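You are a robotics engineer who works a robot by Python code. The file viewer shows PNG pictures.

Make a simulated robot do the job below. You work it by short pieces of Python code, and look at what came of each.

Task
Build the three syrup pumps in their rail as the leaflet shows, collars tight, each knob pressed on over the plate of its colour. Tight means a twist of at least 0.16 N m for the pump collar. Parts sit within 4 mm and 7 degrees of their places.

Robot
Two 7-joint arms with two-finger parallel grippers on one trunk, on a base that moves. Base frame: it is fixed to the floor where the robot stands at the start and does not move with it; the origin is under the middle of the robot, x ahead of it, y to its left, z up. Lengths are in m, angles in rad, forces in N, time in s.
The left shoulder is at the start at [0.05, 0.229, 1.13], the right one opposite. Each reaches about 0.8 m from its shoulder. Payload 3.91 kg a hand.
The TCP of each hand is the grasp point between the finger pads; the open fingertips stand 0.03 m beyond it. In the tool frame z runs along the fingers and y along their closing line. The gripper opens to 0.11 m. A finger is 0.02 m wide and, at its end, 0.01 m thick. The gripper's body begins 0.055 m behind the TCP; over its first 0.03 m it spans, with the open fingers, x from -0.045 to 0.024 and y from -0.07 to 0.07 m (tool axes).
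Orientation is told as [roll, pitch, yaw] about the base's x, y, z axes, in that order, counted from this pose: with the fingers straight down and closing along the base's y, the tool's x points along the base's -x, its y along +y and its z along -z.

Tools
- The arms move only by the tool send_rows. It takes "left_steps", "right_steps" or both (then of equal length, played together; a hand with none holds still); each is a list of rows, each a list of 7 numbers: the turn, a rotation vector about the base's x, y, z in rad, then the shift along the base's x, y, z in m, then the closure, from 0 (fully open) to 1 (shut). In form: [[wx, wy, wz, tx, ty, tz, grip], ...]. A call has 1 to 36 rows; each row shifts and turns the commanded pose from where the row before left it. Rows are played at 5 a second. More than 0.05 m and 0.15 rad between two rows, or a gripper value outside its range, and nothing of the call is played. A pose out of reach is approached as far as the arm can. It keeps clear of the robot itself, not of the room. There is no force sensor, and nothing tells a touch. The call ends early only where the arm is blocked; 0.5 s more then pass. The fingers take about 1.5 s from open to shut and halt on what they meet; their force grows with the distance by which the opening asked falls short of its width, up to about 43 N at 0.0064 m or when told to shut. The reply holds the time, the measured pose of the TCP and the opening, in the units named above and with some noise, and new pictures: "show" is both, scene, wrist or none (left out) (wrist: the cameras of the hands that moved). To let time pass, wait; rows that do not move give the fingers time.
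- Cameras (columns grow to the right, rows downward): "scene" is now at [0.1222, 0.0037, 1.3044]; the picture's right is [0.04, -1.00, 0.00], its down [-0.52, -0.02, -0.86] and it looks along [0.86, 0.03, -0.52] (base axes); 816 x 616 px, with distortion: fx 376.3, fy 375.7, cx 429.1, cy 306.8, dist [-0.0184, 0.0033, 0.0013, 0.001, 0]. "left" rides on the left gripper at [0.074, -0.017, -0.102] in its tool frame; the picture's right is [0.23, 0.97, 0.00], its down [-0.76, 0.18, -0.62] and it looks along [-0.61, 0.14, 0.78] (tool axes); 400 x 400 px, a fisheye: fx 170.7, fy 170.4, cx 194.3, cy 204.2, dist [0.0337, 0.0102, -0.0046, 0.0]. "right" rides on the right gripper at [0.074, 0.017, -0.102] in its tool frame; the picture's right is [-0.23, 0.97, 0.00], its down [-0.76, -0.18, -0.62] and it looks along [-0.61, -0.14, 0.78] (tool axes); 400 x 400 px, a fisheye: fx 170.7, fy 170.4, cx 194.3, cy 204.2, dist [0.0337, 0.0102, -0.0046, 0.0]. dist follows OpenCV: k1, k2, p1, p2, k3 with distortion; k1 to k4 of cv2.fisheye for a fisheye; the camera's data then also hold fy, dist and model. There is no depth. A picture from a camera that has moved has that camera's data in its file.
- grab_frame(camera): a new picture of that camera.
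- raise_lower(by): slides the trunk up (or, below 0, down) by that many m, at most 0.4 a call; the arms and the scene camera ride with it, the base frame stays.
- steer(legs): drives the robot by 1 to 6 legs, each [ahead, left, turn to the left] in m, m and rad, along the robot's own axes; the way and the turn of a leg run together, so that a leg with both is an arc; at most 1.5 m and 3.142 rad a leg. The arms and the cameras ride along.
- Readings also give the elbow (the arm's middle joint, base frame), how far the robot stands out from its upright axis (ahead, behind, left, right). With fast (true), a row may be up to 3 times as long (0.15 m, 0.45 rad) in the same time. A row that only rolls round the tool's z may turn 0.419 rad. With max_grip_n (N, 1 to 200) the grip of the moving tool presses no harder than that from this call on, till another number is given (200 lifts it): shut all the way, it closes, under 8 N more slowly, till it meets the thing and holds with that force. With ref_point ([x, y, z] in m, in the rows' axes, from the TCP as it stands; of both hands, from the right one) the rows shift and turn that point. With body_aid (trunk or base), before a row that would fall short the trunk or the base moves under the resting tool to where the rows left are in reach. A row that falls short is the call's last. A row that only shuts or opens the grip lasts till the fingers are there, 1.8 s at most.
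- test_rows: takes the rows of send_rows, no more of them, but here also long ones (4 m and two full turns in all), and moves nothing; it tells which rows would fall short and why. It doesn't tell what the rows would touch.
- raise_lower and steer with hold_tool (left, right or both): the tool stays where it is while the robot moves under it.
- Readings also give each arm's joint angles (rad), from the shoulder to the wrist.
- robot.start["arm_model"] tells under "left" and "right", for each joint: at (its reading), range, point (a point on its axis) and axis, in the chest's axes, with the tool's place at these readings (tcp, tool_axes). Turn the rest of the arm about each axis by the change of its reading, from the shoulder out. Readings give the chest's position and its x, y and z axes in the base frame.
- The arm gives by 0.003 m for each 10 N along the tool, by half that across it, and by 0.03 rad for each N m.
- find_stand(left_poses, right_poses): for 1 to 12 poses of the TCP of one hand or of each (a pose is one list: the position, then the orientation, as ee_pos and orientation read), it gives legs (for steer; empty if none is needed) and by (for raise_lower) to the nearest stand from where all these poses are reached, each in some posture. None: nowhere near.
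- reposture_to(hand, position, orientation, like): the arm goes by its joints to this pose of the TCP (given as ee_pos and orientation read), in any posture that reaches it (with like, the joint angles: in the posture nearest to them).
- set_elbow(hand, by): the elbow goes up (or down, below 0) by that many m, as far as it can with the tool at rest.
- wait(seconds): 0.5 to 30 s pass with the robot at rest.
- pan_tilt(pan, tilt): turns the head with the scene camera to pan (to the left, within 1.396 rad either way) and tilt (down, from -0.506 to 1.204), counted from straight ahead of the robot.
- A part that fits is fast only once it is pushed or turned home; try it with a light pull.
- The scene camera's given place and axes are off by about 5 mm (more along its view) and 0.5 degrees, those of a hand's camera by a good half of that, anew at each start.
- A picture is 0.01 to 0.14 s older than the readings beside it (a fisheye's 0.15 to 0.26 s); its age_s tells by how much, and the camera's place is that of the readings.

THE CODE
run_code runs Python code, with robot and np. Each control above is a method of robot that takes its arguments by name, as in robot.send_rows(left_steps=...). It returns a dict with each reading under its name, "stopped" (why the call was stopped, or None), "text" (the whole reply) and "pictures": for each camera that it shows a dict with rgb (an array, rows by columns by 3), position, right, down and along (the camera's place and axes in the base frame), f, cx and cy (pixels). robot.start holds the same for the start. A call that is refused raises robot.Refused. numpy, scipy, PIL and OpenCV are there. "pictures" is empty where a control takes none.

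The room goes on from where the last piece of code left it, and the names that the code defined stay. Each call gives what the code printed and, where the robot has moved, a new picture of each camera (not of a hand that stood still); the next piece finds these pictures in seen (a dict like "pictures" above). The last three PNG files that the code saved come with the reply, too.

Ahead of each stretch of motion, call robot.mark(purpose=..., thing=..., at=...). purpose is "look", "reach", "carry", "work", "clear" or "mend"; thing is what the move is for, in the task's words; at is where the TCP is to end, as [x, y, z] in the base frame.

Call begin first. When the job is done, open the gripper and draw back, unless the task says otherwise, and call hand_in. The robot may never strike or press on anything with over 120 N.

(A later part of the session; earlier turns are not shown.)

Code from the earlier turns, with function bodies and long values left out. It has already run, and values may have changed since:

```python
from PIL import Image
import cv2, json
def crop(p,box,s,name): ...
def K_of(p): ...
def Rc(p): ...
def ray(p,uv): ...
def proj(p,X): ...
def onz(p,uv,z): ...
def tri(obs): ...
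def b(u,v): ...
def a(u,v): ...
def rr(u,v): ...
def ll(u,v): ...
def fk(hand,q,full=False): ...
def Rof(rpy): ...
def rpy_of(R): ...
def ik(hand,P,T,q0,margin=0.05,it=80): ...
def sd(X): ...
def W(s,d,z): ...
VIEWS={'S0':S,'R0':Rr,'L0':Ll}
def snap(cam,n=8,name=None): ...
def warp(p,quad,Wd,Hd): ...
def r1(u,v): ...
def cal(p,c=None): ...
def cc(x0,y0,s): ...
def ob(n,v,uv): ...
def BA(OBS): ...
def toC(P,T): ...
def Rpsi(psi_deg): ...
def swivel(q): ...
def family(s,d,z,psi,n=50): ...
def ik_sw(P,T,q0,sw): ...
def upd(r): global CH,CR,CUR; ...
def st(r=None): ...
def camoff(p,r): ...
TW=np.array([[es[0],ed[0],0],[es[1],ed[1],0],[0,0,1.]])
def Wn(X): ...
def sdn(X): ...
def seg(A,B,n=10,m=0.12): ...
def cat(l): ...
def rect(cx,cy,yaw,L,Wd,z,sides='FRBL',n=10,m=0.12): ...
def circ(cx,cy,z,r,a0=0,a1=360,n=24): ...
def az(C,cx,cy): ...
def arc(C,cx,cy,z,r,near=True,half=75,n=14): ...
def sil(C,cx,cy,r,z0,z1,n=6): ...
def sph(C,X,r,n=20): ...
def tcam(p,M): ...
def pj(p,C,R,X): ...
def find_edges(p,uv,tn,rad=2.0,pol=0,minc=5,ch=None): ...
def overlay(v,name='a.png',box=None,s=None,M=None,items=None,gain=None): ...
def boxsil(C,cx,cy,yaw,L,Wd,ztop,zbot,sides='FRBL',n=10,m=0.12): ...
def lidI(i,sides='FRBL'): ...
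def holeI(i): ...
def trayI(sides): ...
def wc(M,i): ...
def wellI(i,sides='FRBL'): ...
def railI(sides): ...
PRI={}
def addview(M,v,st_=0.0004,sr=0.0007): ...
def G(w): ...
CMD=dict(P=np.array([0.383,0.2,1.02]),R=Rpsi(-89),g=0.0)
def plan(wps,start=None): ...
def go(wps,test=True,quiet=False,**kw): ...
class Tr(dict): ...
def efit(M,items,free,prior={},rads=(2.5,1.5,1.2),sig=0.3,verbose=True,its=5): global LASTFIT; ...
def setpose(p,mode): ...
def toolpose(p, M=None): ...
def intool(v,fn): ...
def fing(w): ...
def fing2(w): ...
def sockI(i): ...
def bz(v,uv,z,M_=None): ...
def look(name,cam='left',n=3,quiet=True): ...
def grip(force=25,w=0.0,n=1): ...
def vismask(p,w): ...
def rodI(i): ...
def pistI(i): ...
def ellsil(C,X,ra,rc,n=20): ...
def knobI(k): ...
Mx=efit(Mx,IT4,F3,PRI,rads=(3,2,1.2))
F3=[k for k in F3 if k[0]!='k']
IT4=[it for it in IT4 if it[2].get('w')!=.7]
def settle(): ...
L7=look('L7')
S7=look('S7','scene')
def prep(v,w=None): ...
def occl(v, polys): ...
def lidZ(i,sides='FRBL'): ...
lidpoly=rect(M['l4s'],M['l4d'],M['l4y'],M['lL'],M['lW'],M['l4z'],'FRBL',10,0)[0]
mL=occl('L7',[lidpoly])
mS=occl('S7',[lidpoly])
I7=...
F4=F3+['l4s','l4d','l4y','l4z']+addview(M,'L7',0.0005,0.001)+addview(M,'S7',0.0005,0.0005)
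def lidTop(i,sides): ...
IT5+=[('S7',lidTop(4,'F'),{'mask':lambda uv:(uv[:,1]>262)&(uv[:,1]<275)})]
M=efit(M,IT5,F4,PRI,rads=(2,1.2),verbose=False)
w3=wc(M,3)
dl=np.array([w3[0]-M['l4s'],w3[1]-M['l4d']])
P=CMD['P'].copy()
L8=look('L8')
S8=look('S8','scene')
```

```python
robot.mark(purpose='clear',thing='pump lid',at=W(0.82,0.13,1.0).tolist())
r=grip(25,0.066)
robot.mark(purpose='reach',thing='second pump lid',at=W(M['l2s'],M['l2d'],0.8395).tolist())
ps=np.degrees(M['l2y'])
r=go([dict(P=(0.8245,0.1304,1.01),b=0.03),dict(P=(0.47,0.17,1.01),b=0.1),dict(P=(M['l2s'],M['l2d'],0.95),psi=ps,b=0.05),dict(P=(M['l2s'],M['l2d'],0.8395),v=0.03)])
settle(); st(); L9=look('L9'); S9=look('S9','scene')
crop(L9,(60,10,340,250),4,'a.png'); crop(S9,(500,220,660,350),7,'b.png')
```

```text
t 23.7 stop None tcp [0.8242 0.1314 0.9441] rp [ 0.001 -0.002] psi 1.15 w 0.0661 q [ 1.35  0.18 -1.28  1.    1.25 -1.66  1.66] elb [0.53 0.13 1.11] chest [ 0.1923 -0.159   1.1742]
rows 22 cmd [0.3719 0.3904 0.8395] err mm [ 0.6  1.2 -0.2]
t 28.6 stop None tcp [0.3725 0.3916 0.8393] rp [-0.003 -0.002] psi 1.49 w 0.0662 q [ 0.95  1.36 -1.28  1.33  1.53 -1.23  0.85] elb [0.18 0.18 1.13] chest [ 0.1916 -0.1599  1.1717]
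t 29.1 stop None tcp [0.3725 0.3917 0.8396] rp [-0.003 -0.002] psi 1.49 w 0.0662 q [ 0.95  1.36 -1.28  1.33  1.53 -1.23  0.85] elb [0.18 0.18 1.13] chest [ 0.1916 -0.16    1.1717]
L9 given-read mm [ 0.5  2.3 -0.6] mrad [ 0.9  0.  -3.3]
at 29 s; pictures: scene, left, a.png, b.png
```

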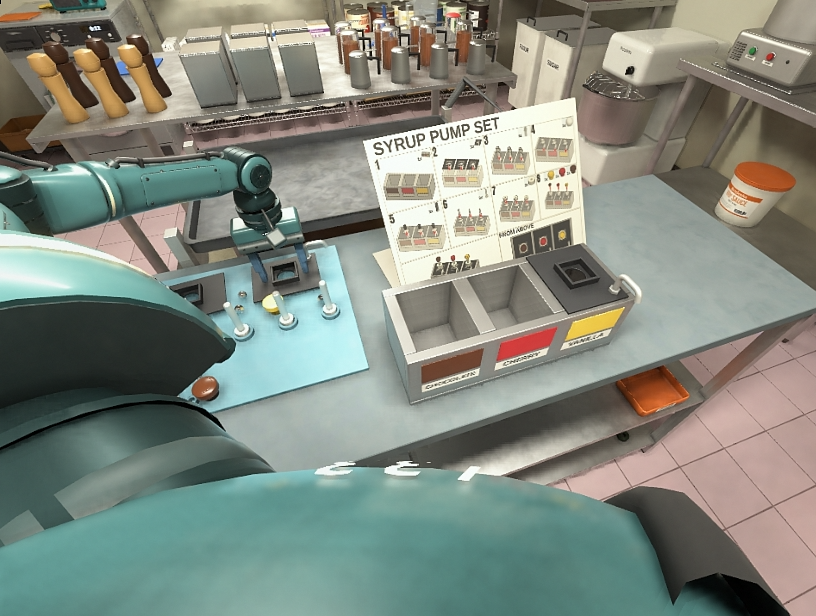

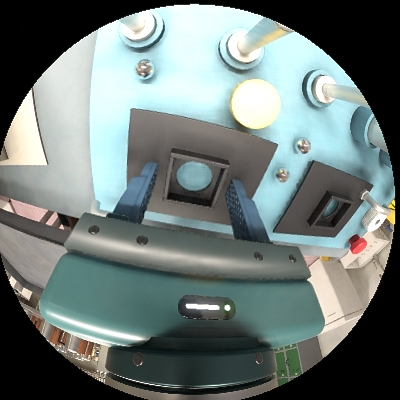

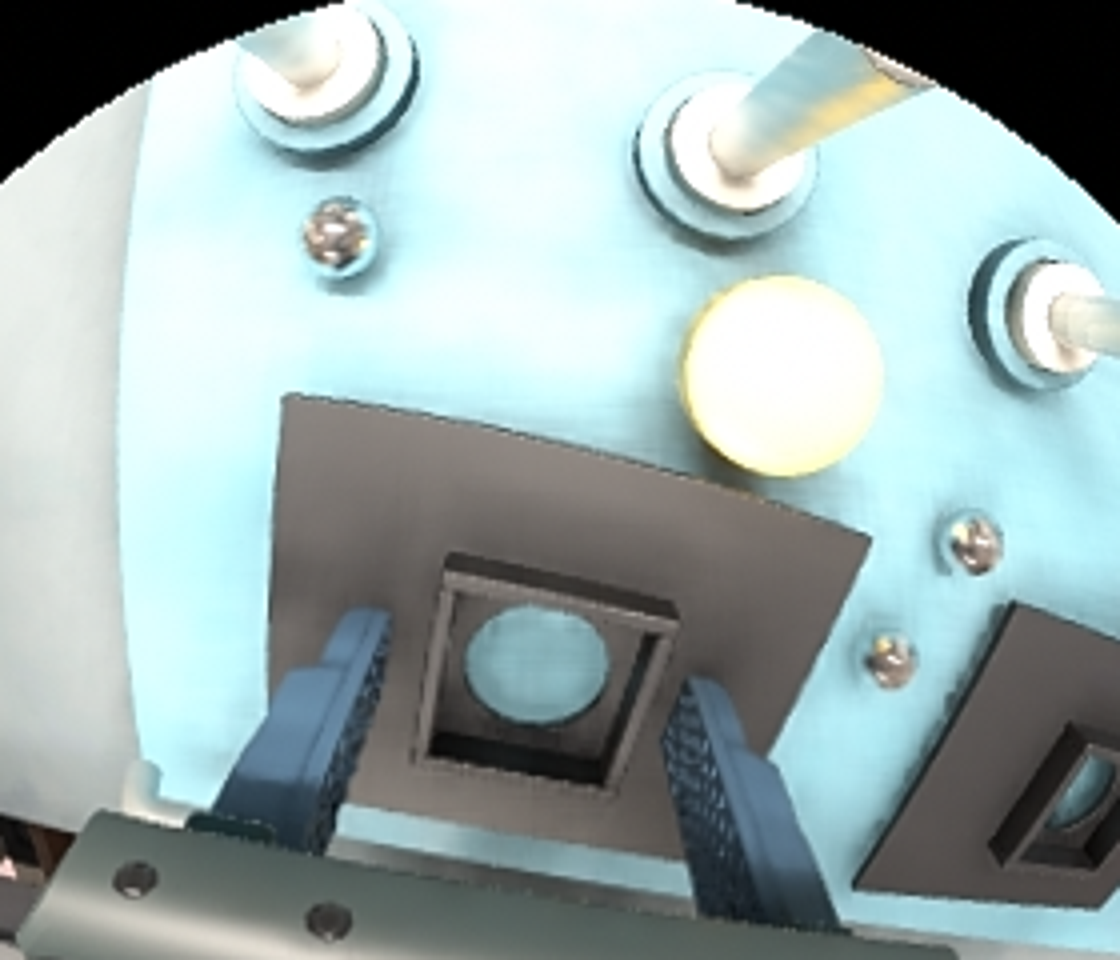

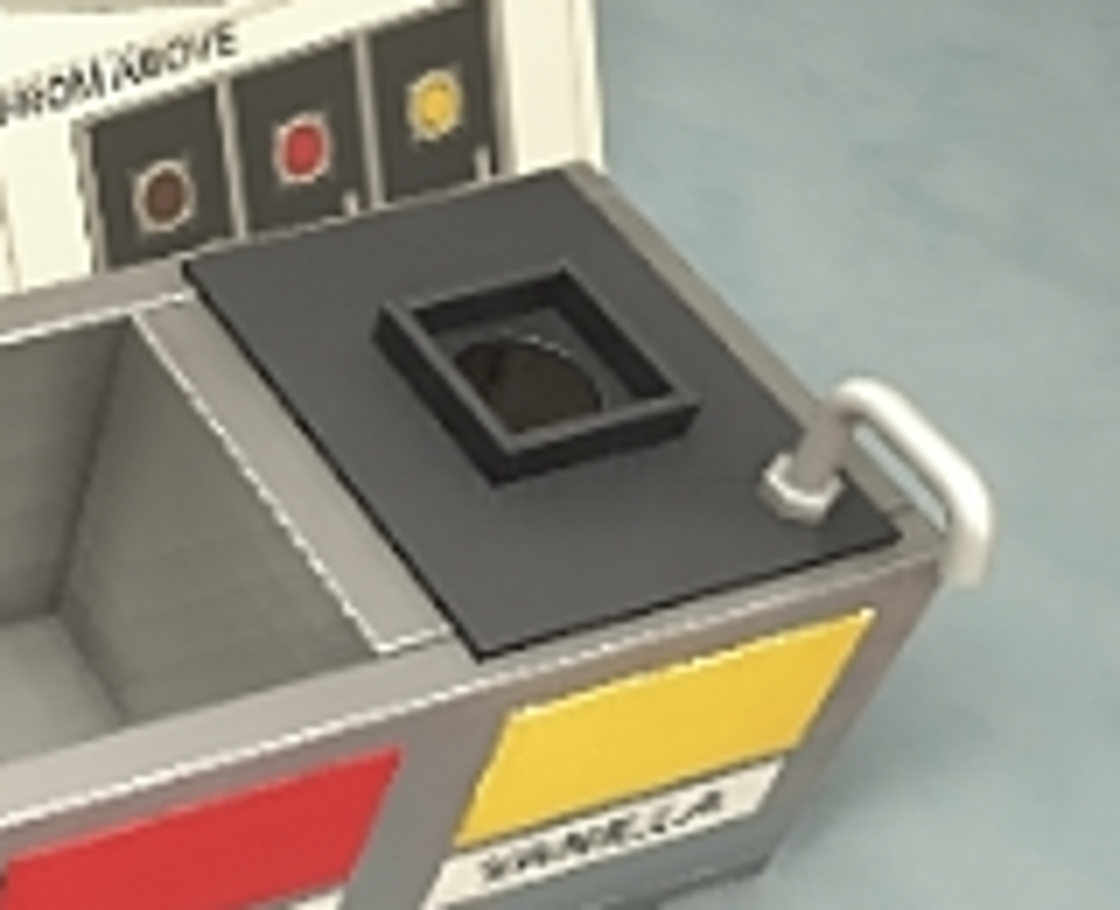

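```python
prep('L9')
r=grip(25); L10=look('L10'); prep('L10')
def inhand_lid(v,yaw0):
    Mx=dict(M); P,R=toolpose(VIEWS[v],Mx); ps=np.arctan2(-R[1,0],-R[0,0])-np.pi/2
    Mx.update(l5s=P[0],l5d=P[1],l5z=P[2]-0.033,l5y=ps+yaw0)
    hole=lambda M,C: cat([arc(C,M['l5s'],M['l5d'],M['l5z'],M['hr'],True,70,8),arc(C,M['l5s'],M['l5d'],M['l5z']-M['lt'],M['hr'],False,70,8)])
    Mx=efit(Mx,[(v,lidZ(5),{}),(v,hole,{})],['l5s','l5d','l5z','l5y'],rads=(4,2,1.2))
    o=R.T@(np.array([Mx['l5s'],Mx['l5d'],Mx['l5z']])-P); print('in tool mm',(o*1e3).round(1),'yaw deg',np.degrees(Mx['l5y']-ps-yaw0).round(2)); return o,Mx['l5y']-ps-yaw0
inhand_lid('L9',0); o2,y2=inhand_lid('L10',0); overlay('L10','a.png')
```

```text
t 30.2 stop None tcp [0.3725 0.3917 0.8397] rp [-0.003 -0.002] psi 1.49 w 0.0495 q [ 0.95  1.36 -1.28  1.33  1.53 -1.23  0.85] elb [0.18 0.18 1.13] chest [ 0.1916 -0.1599  1.1717]
L10 given-read mm [ 0.5  2.3 -0.6] mrad [ 0.8 -0.1 -3.5]
l5s=0.3720(0.1) l5d=0.3911(0.1) l5z=0.8065(0.2) l5y=0.0263(2.3)
cost 8.6 med px {'L9': (0.12, 45)}
in tool mm [ 0.7  0.6 33.1] yaw deg 0.01
l5s=0.3726(0.1) l5d=0.3911(0.1) l5z=0.8063(0.2) l5y=0.0248(2.3)
cost 7.8 med px {'L10': (0.15, 46)}
in tool mm [ 0.7  0.1 33.4] yaw deg -0.07
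a.png (115, 99, 281, 234) 6
at 30 s; pictures: scene, left, a.png
```

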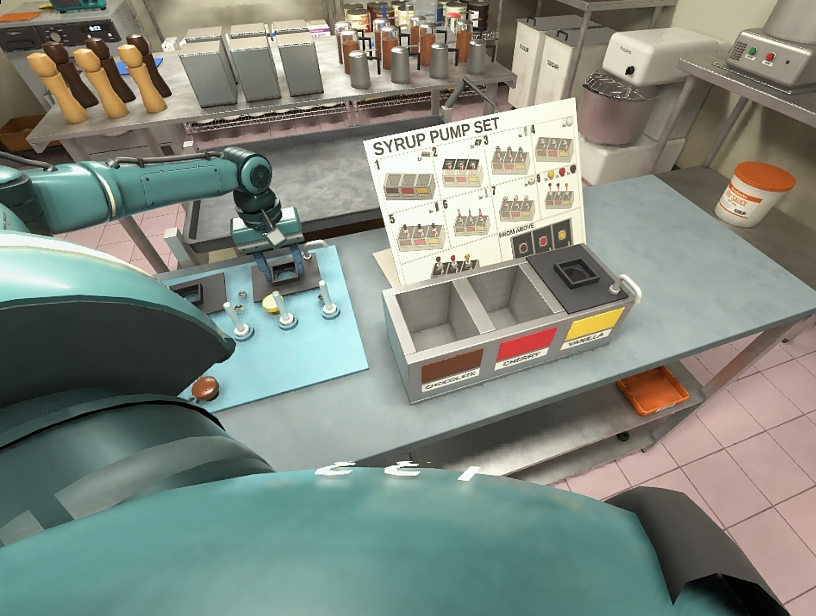

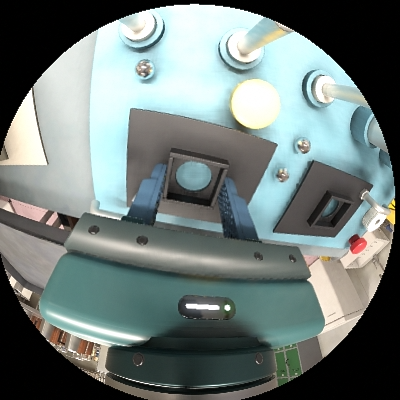

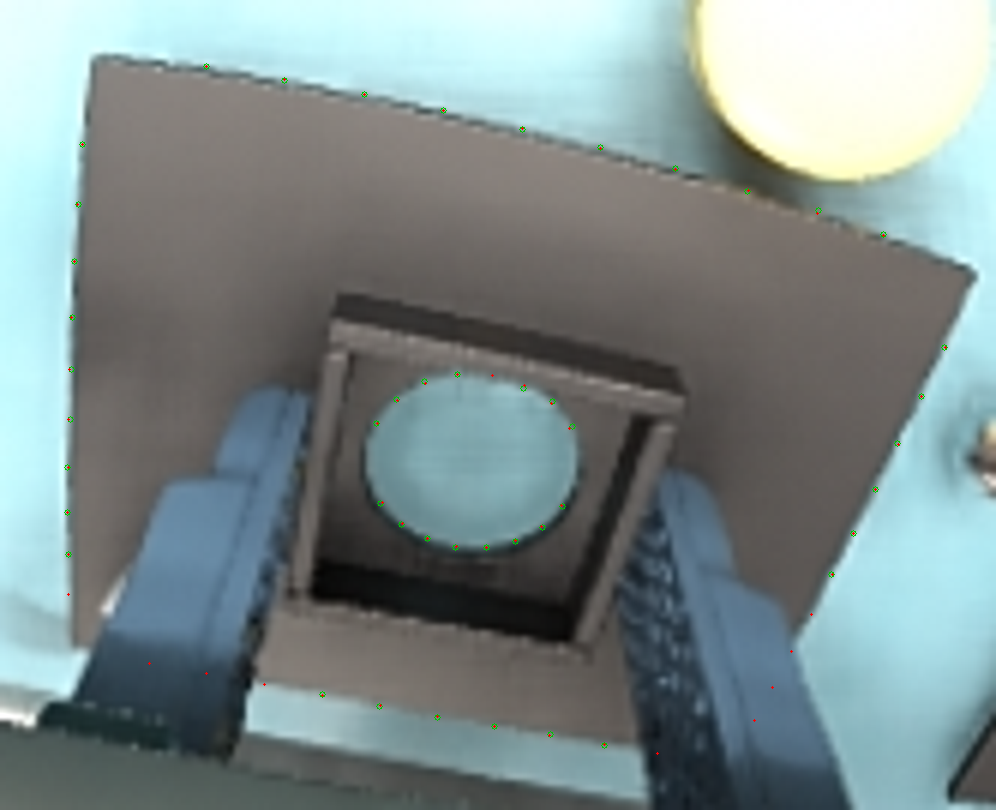

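```python
def tcp_for(target_sd,o,psi):
    R=TW.T@Rpsi(psi); d=R@np.array([o[0],o[1],0]); return np.array(target_sd)-d[:2]
w2=wc(M,2); ps=np.degrees(M['ry'])-90; t=tcp_for(w2,o2,ps); print(t)
robot.mark(purpose='carry',thing='second pump lid',at=W(t[0],t[1],0.9455).tolist())
r=go([dict(P=(0.372,0.3904,0.96),b=0.04),dict(P=(0.42,0.17,0.995),psi=-55,b=0.09),dict(P=(t[0],t[1],0.99),psi=ps,b=0.015),dict(P=(t[0],t[1],0.963),v=0.02)])
settle(); st(); L11=look('L11'); S11=look('S11','scene'); prep('L11')
crop(L11,(60,10,340,250),4,'a.png'); crop(S11,(420,200,660,370),5,'b.png')
```

```text
[0.7088 0.1279]
rows 21 cmd [0.7088 0.1279 0.963 ] err mm [ 0.4 -0.5  0.9]
t 34.8 stop None tcp [0.7091 0.1274 0.9639] rp [0.002 0.002] psi -89.09 w 0.0495 q [ 1.32  0.57 -1.27  1.63  1.37 -1.74  0.32] elb [0.42 0.2  1.11] chest [ 0.1915 -0.1604  1.1678]
t 35.3 stop None tcp [0.7089 0.1275 0.9642] rp [0.002 0.002] psi -88.98 w 0.0495 q [ 1.32  0.57 -1.27  1.63  1.37 -1.74  0.32] elb [0.42 0.2  1.1 ] chest [ 0.1915 -0.1604  1.1678]
L11 given-read mm [3.  0.5 0.7] mrad [ 2.3 -2.6 -0.3]
at 35 s; pictures: scene, left, a.png, b.png
```

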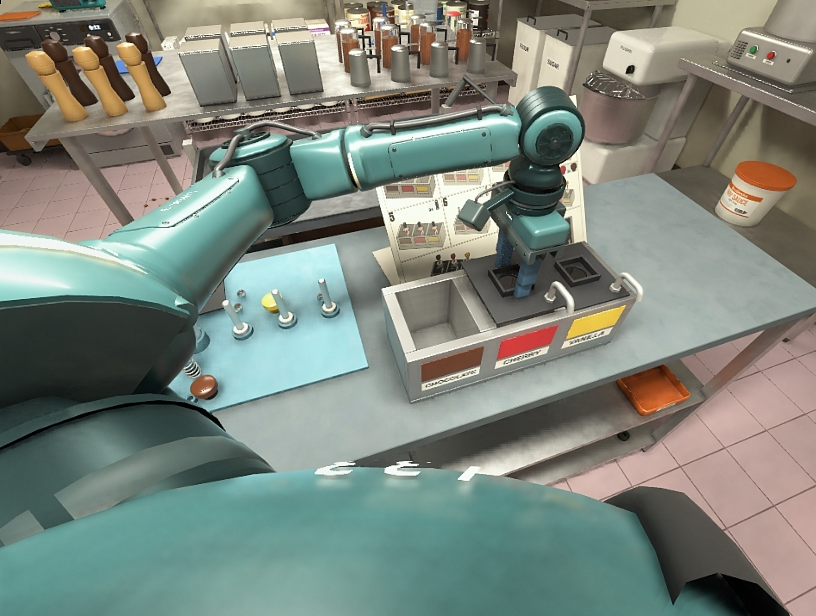

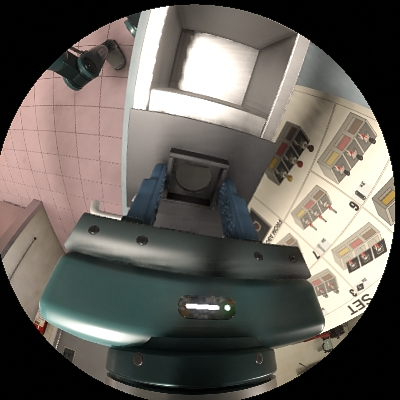

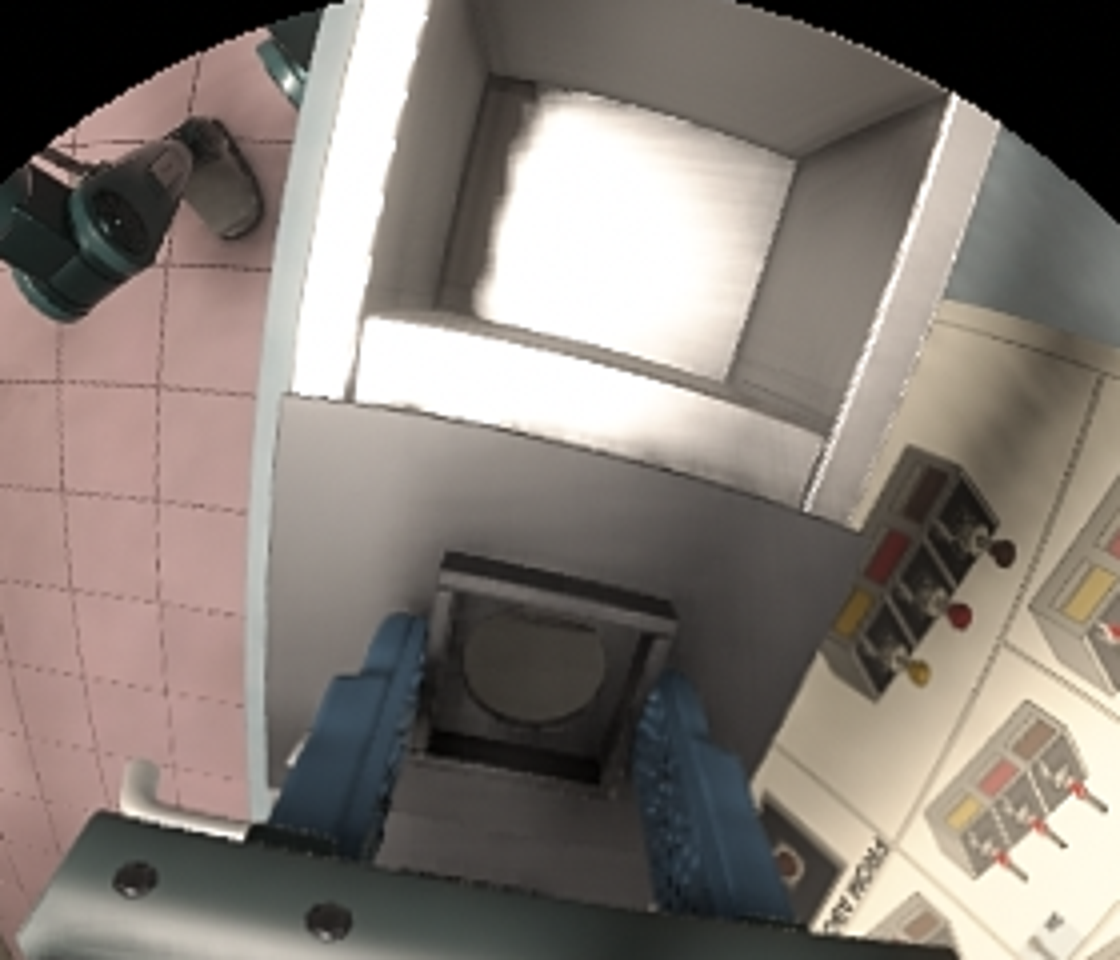

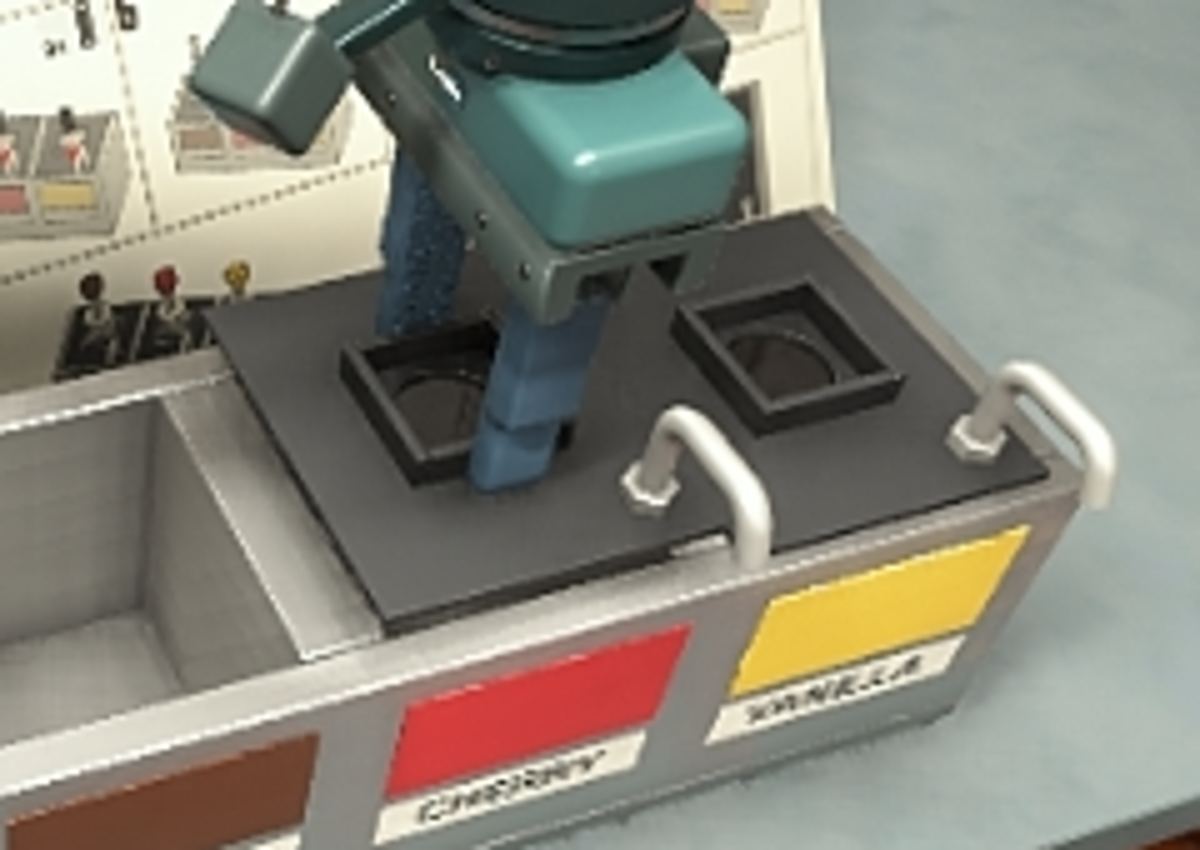

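```python
o_,y_=inhand_lid('L11',0)
lp=rect(0.7082,0.1275,np.pi/2+.016,M['lL'],M['lW'],0.931,'FRBL',10,0)[0]; mL=occl('L11',[lp])
Mx=efit(M,[('L11',wellI(1,'FRB'),{'mask':mL}),('L11',railI('FB'),{'mask':mL})],['rs','rd','ry','rz'],{'rz':0.0007,'ry':0.003},rads=(3,2,1.2)); print(wc(Mx,2),wc(M,2))
overlay('L11','a.png')
def rectify(v,dir_,up,fov,n=900,M_=None):
    p=VIEWS[v]; C,R=tcam(p,M); z=np.array(dir_,float); z/=np.linalg.norm(z); x=np.cross(z,up); x/=np.linalg.norm(x); y=np.cross(z,x)
    g=np.linspace(-1,1,n)*np.tan(np.radians(fov/2)); X,Y=np.meshgrid(g,g); D=z+X[...,None]*x+Y[...,None]*y
    uv=pj(p,C,R,C+D.reshape(-1,3)).reshape(n,n,2).astype(np.float32)
    return np.clip(cv2.remap(p['img'],uv[...,0],uv[...,1],cv2.INTER_CUBIC),0,255).astype(np.uint8)
Image.fromarray(rectify('L11',(0.15,0.9,-0.42),(0,0,1),90,1100)).save('b.png')
```

```text
l5s=0.7081(0.1) l5d=0.1276(0.1) l5z=0.9309(0.2) l5y=-1.5519(2.4)
cost 7.7 med px {'L11': (0.1, 38)}
in tool mm [ 0.7  0.1 33.3] yaw deg 0.06
rs=0.7105(0.1) rd=0.1279(0.2) ry=0.0152(1.9) rz=0.9093(0.2)
cost 12.6 med px {'L11': (0.14, 29)}
(np.float64(0.7104665498985258), np.float64(0.12794343524145513)) (np.float64(0.7080637839048638), np.float64(0.1279794125449726))
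a.png (117, 0, 319, 270) 4
at 35 s; pictures: a.png, b.png
```

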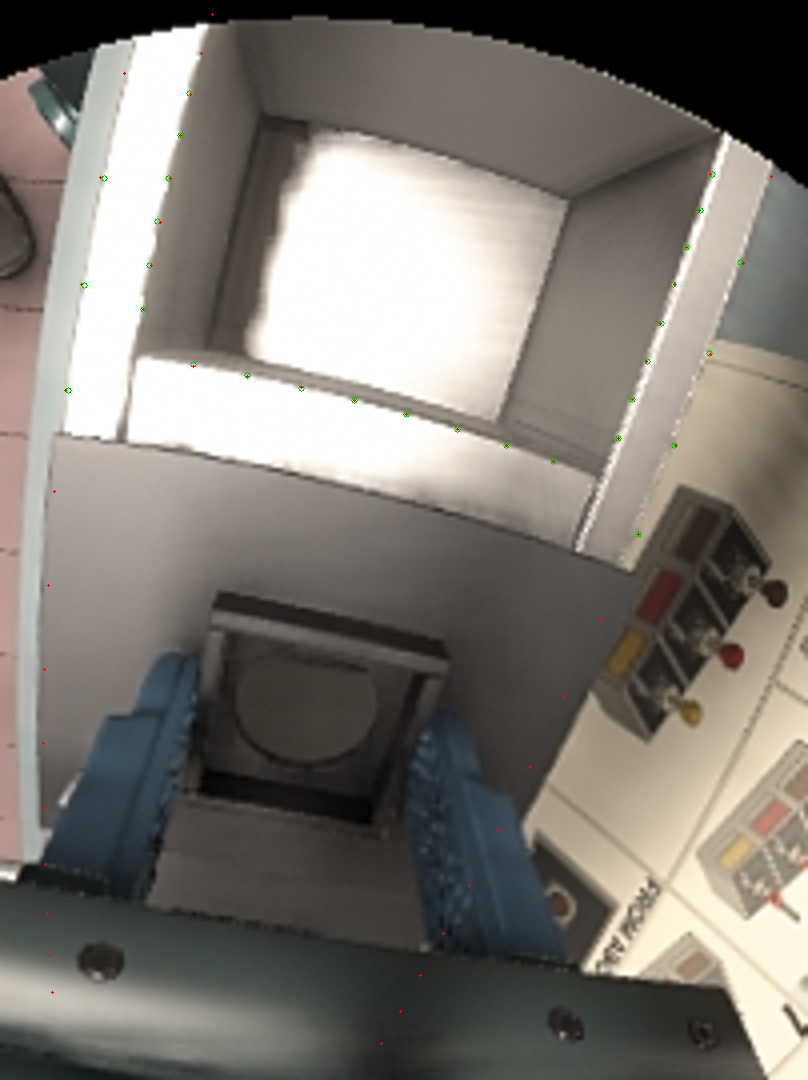

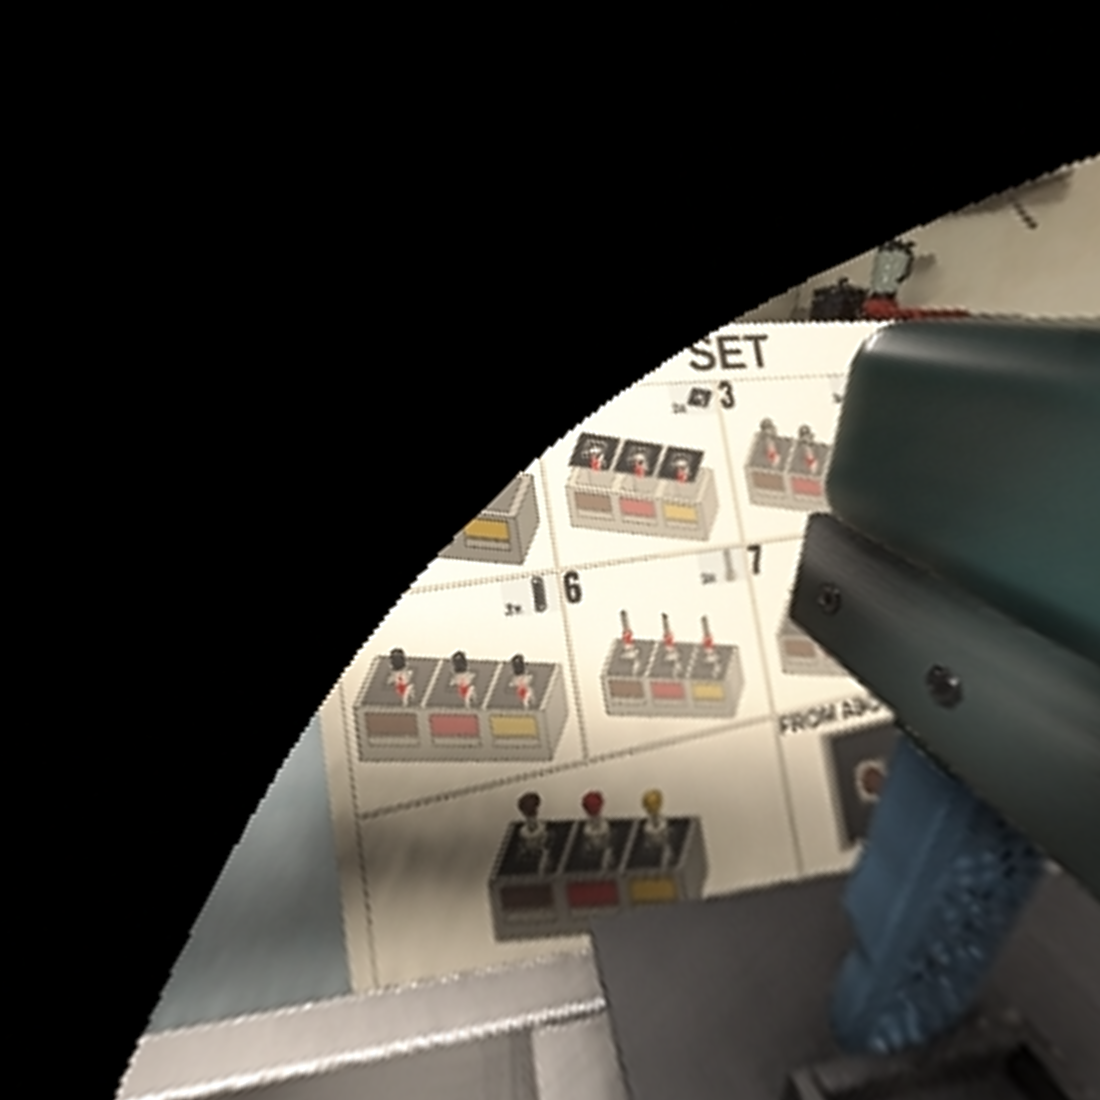

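```python
Mx=dict(M); Mx.update(l5s=0.7081,l5d=0.1276,l5z=0.9309,l5y=np.pi/2+0.018,l4s=0.824,l4d=0.1308,l4z=0.9122,l4y=np.pi/2+0.02)
def sockT(i): 
    def f(M,C):
        a_=(M['l%ds'%i],M['l%dd'%i],M['l%dy'%i]); z=M['l%dz'%i]
        return cat([rect(*a_,M['so'],M['so'],z+M['sh'],'LB',6,0.2),rect(*a_,M['so'],M['so'],z,'LB',6,0.2)])
    return f
fv=addview(Mx,'S11',0.002,0.002)
Mx=efit(Mx,[('S11',wellI(1),{}),('S11',railI('B'),{'mask':lambda uv:uv[:,0]<460}),('S11',trayI('R'),{}),('S11',rodI(2),{}),('S11',rodI(3),{})],fv,PRI)
Mx=efit(Mx,[('S11',lidZ(5,'BL'),{'mask':lambda uv:uv[:,0]<548,'pol':0}),('S11',lidZ(5,'R'),{'mask':lambda uv:uv[:,0]<495})],['l5s','l5d'],rads=(2,1.2))
overlay('S11','a.png',(450,240,590,340))
fv=addview(Mx,'S9',0.002,0.002)
Mx=efit(Mx,[('S9',wellI(1),{}),('S9',wellI(2),{}),('S9',railI('B'),{'mask':lambda uv:uv[:,0]<520}),('S9',trayI('R'),{}),('S9',rodI(2),{}),('S9',rodI(3),{})],fv,PRI)
Mx=efit(Mx,[('S9',lidZ(4),{})],['l4s','l4d','l4y'],rads=(2,1.2))
overlay('S9','b.png')
```

```text
cost 16.9 med px {'S11': (0.17, 87)}
   S11 [ 0.4  0.  -0.8  0.9  0.4  0.2]
l5s=0.7087(0.2) l5d=0.1249(0.2)
cost 3.8 med px {'S11': (0.07, 22)}
a.png (450, 240, 590, 340) 8

cost 20.6 med px {'S9': (0.12, 123)}
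   S9 [ 0.3 -0.  -0.3  0.4 -0.2  0.7]
l4s=0.8237(0.1) l4d=0.1314(0.1) l4y=1.5881(3.5)
cost 9.1 med px {'S9': (0.05, 39)}
b.png (519, 235, 632, 322) 10
at 35 s; pictures: a.png, b.png
```

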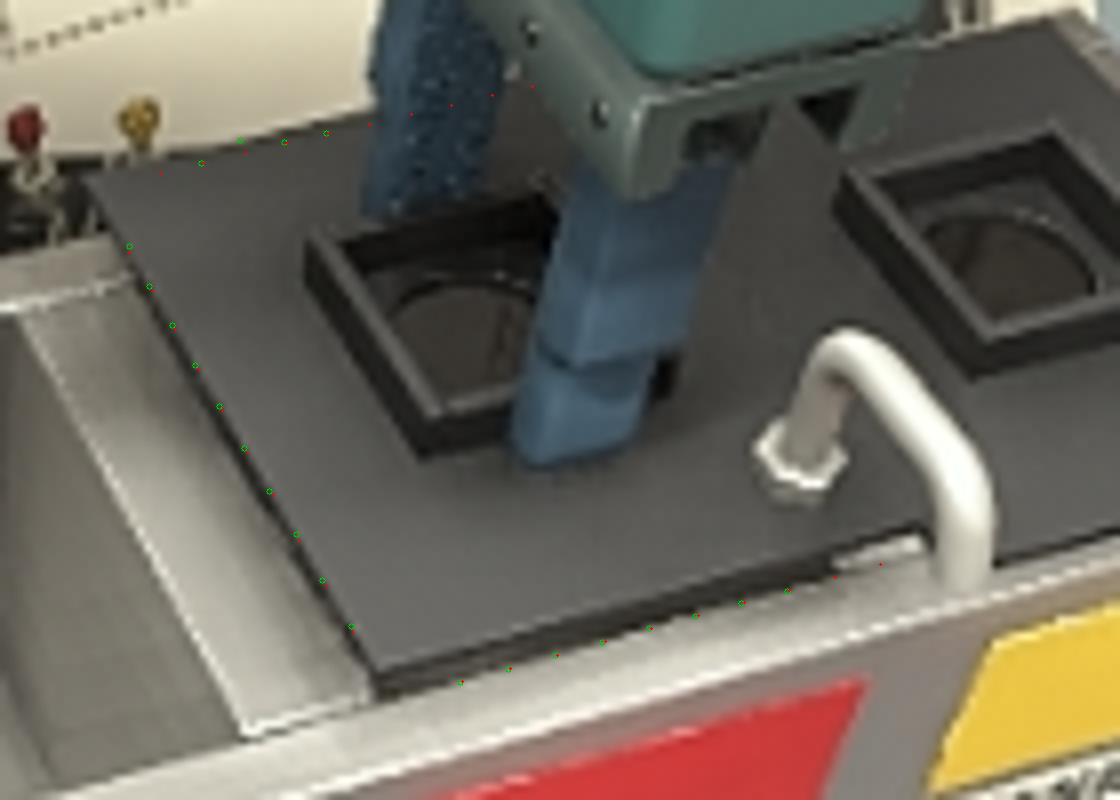

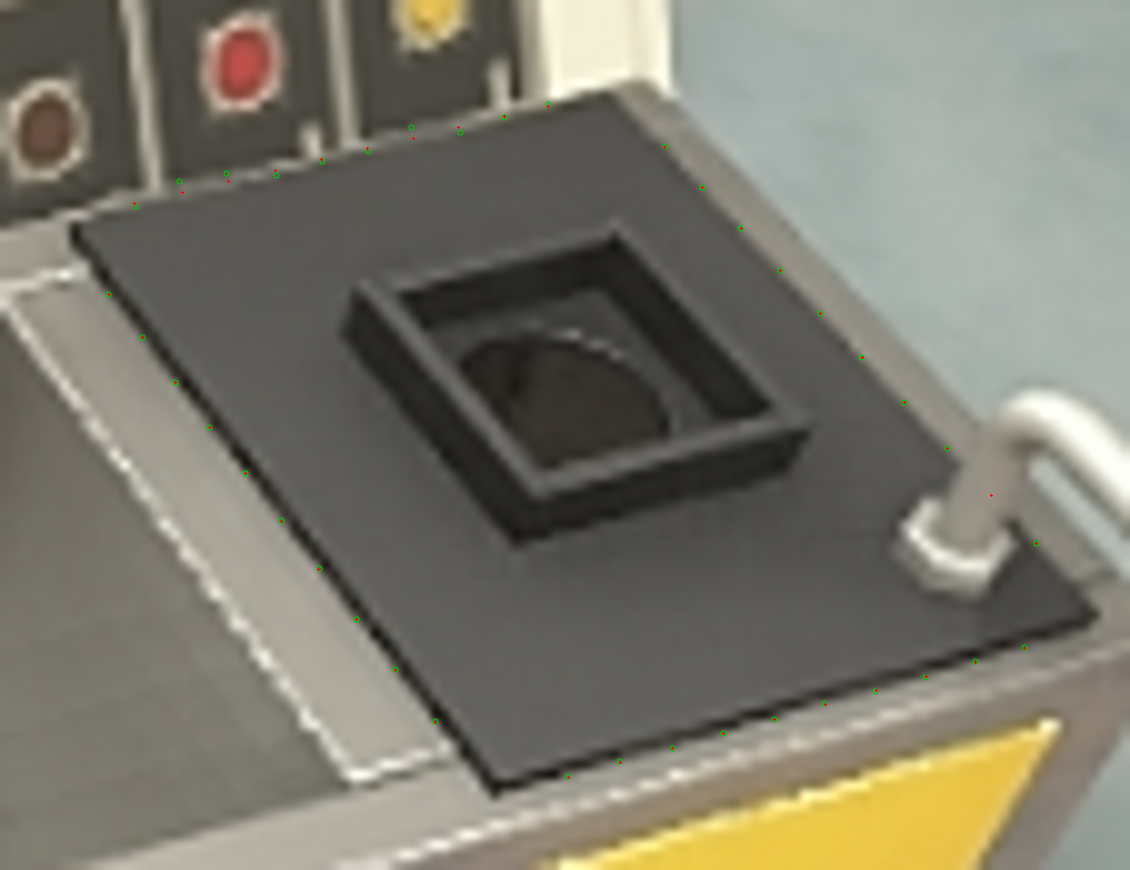

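```python
P=CMD['P']
r=go([dict(P=(P[0]+0.0003,P[1],0.9443),v=0.006)])
settle(); st(); L12=look('L12'); S12=look('S12','scene'); prep('L12')
o_,y_=inhand_lid('L12',0)
crop(S12,(420,200,660,370),5,'b.png')
```

```text
rows 4 cmd [0.7091 0.1279 0.9443] err mm [-0.1  0.   0.9]
t 36.5 stop None tcp [0.709  0.128  0.9452] rp [0.001 0.001] psi -88.98 w 0.0495 q [ 1.29  0.57 -1.28  1.62  1.34 -1.71  0.31] elb [0.42 0.2  1.1 ] chest [ 0.1915 -0.1604  1.1678]
t 37.0 stop None tcp [0.709  0.128  0.9452] rp [0.001 0.001] psi -88.98 w 0.0495 q [ 1.29  0.57 -1.28  1.62  1.34 -1.71  0.31] elb [0.42 0.2  1.1 ] chest [ 0.1915 -0.1604  1.1678]
L12 given-read mm [ 1.4 -0.  -1.2] mrad [ 3.7 -2.1 -2.3]
l5s=0.7083(0.1) l5d=0.1283(0.1) l5z=0.9117(0.2) l5y=-1.5520(2.4)
cost 11.7 med px {'L12': (0.18, 42)}
in tool mm [ 0.6  0.3 33.5] yaw deg 0.05
at 37 s; pictures: scene, left, b.png
```

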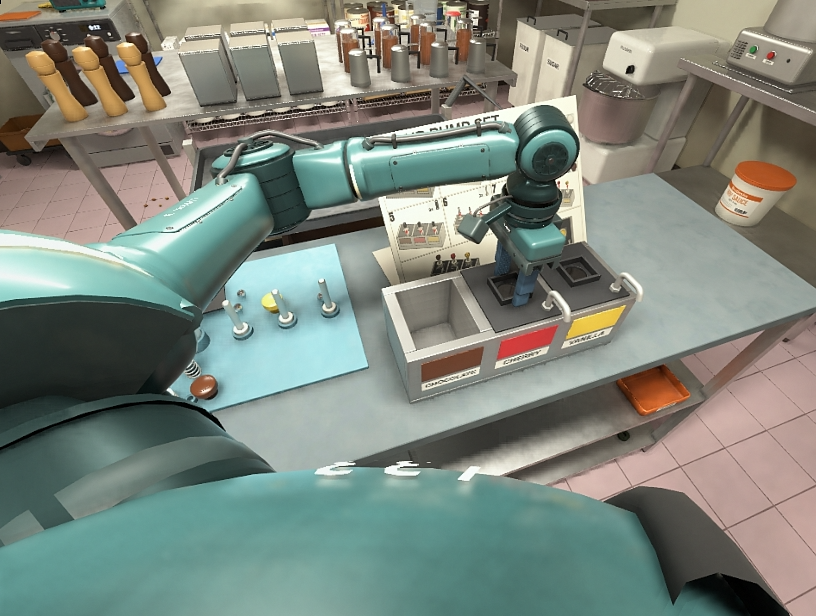

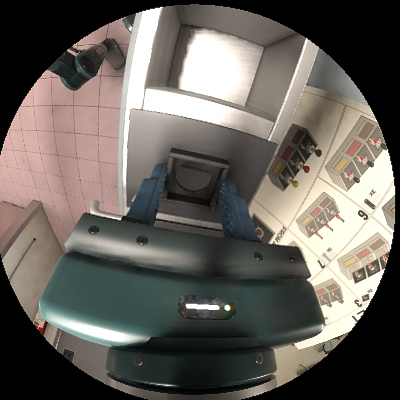

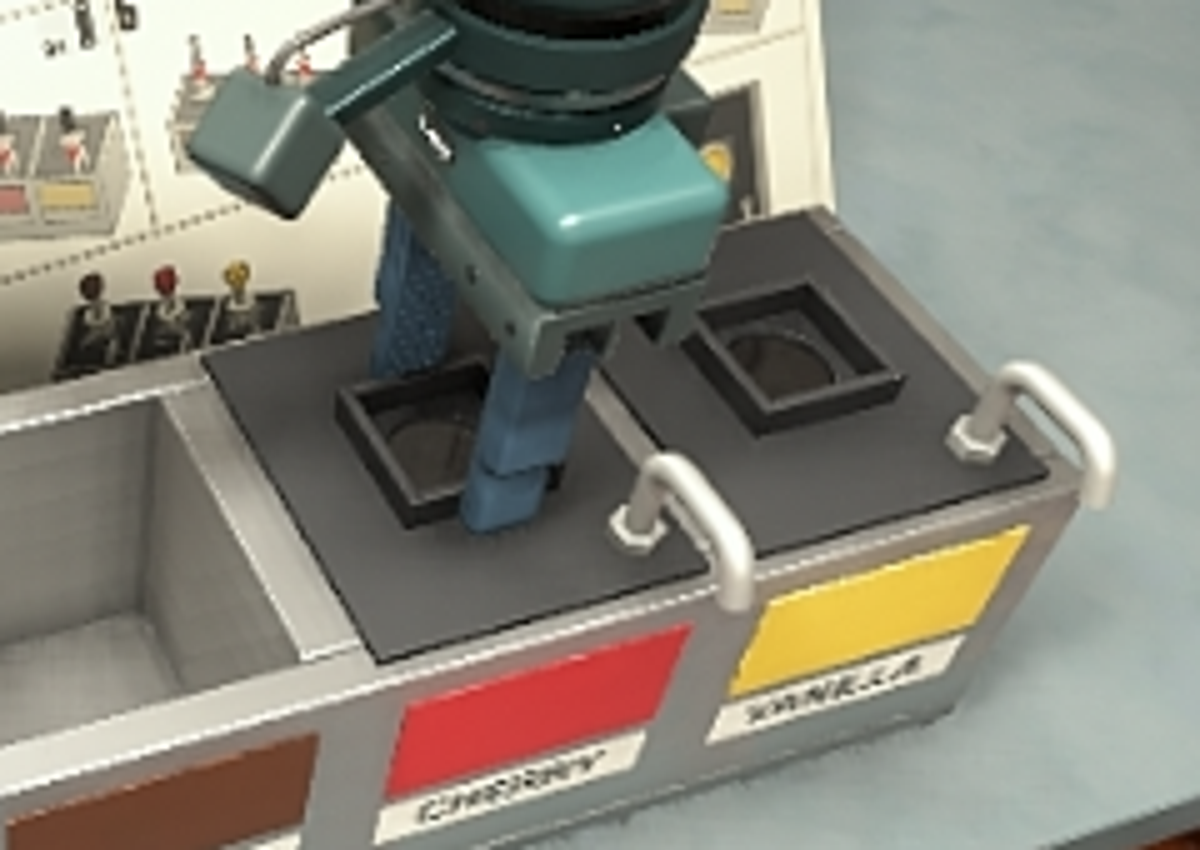

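```python
robot.mark(purpose='clear',thing='second pump lid',at=W(0.709,0.128,1.0).tolist())
r=grip(25,0.066)
robot.mark(purpose='reach',thing='third pump lid',at=W(M['l3s'],M['l3d'],0.8395).tolist())
ps=np.degrees(M['l3y'])-90
r=go([dict(P=(0.709,0.128,1.005),b=0.03),dict(P=(0.45,0.19,1.01),b=0.1),dict(P=(M['l3s'],M['l3d'],0.995),psi=ps,b=0.035),dict(P=(M['l3s'],M['l3d'],0.8395),v=0.03)])
settle(); st(); L13=look('L13'); S13=look('S13','scene'); prep('L13')
inhand_lid('L13',np.pi/2)
crop(L13,(20,0,340,250),4,'a.png')
```

```text
t 37.7 stop None tcp [0.7087 0.1278 0.9448] rp [0.001 0.001] psi -89.09 w 0.0664 q [ 1.29  0.57 -1.28  1.62  1.34 -1.71  0.31] elb [0.42 0.19 1.1 ] chest [ 0.1914 -0.1603  1.1678]
rows 23 cmd [0.195  0.3821 0.8395] err mm [-0.6  1.1  1.4]
t 42.7 stop None tcp [0.1945 0.3832 0.8409] rp [0.002 0.001] psi -84.97 w 0.0664 q [ 1.02  1.7  -1.59  1.32  1.8  -1.04 -1.06] elb [0.1  0.14 1.18] chest [ 0.1914 -0.1604  1.1674]
t 43.2 stop None tcp [0.1942 0.3831 0.841 ] rp [0.002 0.001] psi -84.97 w 0.0664 q [ 1.02  1.7  -1.59  1.32  1.8  -1.04 -1.06] elb [0.11 0.14 1.18] chest [ 0.1914 -0.1604  1.1674]
L13 given-read mm [ 0.2 -0.5  0. ] mrad [ 0.5  0.2 -1.8]
l5s=0.1962(0.2) l5d=0.3839(0.6) l5z=0.8118(0.7) l5y=0.0413(6.1)
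cost 2.4 med px {'L13': (0.19, 12)}
in tool mm [-2.1  0.5 29.2] yaw deg -2.67
at 43 s; pictures: scene, left, a.png
```

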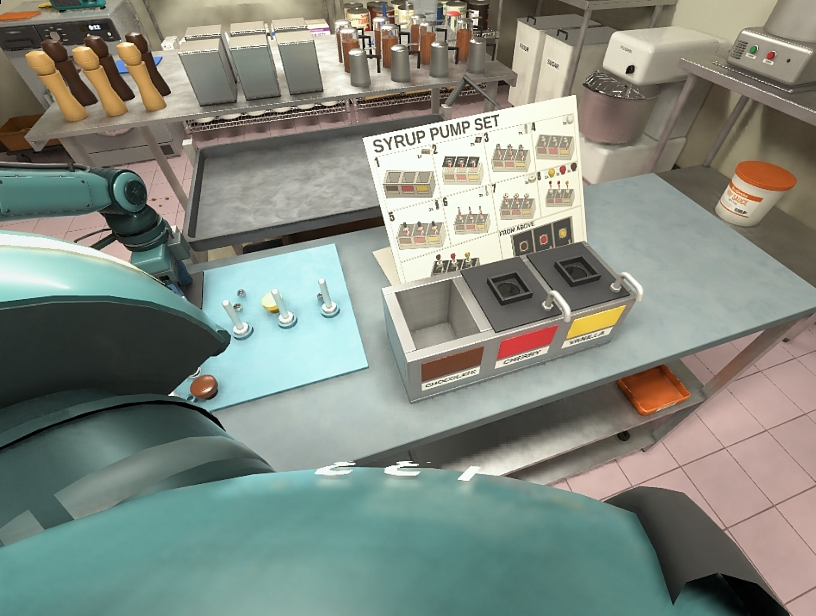

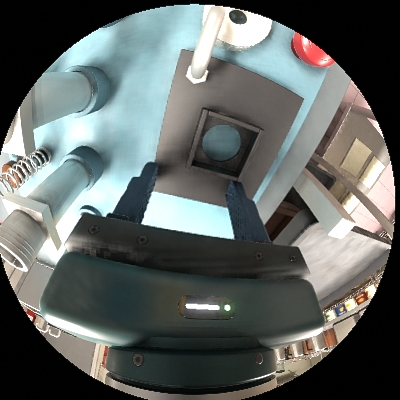

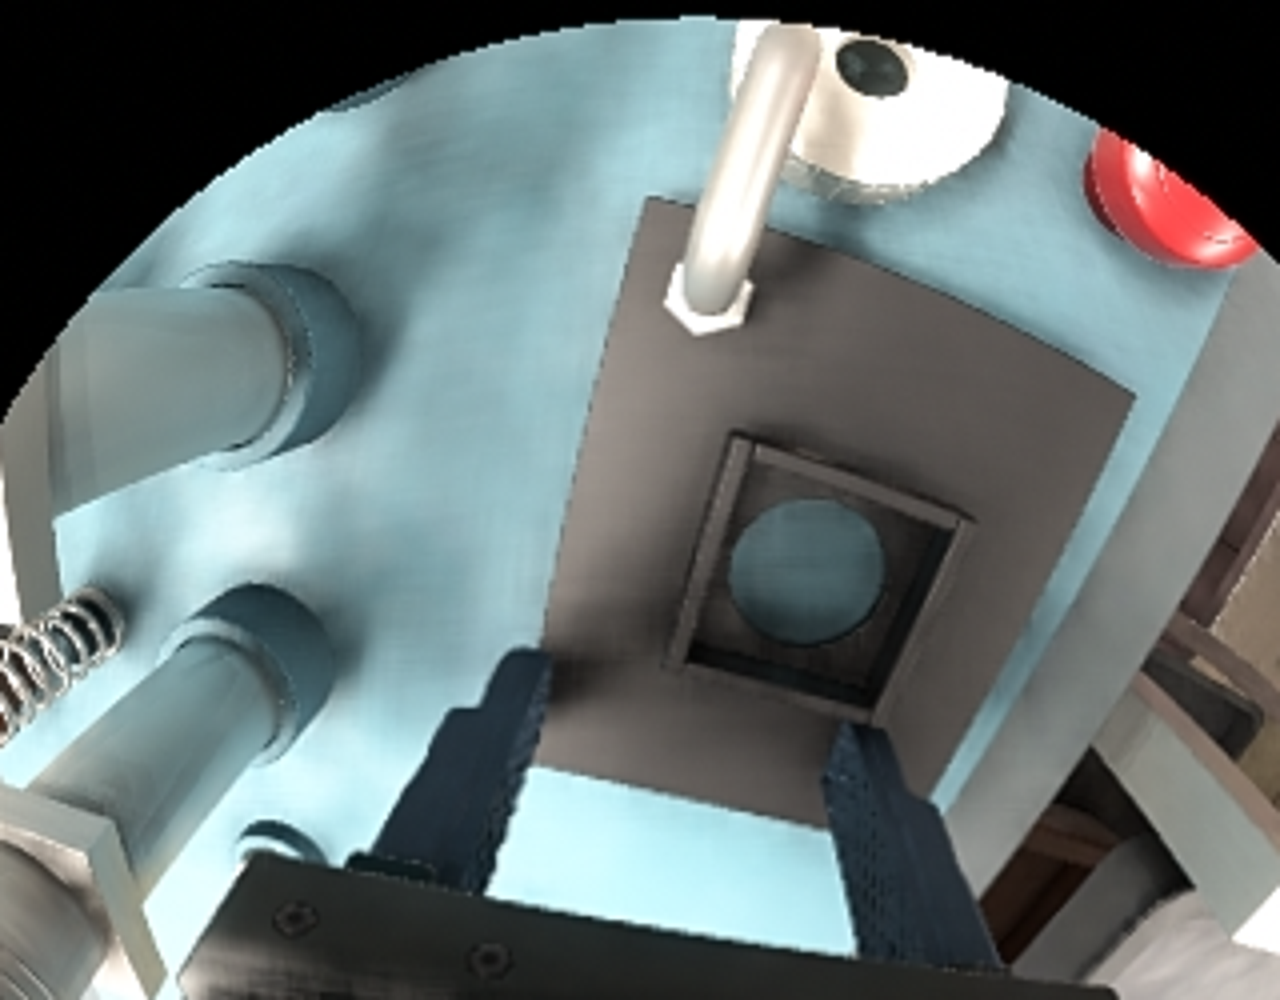

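```python
M.update(cy1s=0.0635,cy1d=0.2688,cy2s=0.139,cy2d=0.270,cy3s=0.215,cy3d=0.2713,c1s=0.101,c1d=0.1605,c2s=0.1765,c2d=0.162,c3s=0.0575,c3d=0.368)
its=lambda v:[(v,lidI(3),{}),(v,holeI(3),{}),(v,lambda M,C:cat([circ(M['cy%ds'%i],M['cy%dd'%i],0.796,0.021) for i in (1,2,3)]+[circ(M['c3s'],M['c3d'],0.817,0.021),circ(M['krs'],M['krd'],0.821,0.017)]),{}),(v,trayI('FR'),{})]
overlay('L13','a.png',(0,0,400,260),3,M,its('L13'))
overlay('L10','b.png',(250,100,400,260),6,M,its('L10'))
im=Image.new('RGB',(1500,1000))
for i,v in enumerate(('S3','S9','S11','S12','S13')):
    im.paste(Image.fromarray(VIEWS[v]['rgb']).crop((150,240,275,365)).resize((500,500),Image.BICUBIC),((i%3)*500,(i//3)*500))
im.save('c.png')
```

```text
a.png (0, 0, 400, 260) 3
b.png (250, 100, 400, 260) 6
at 43 s; pictures: a.png, b.png, c.png
```

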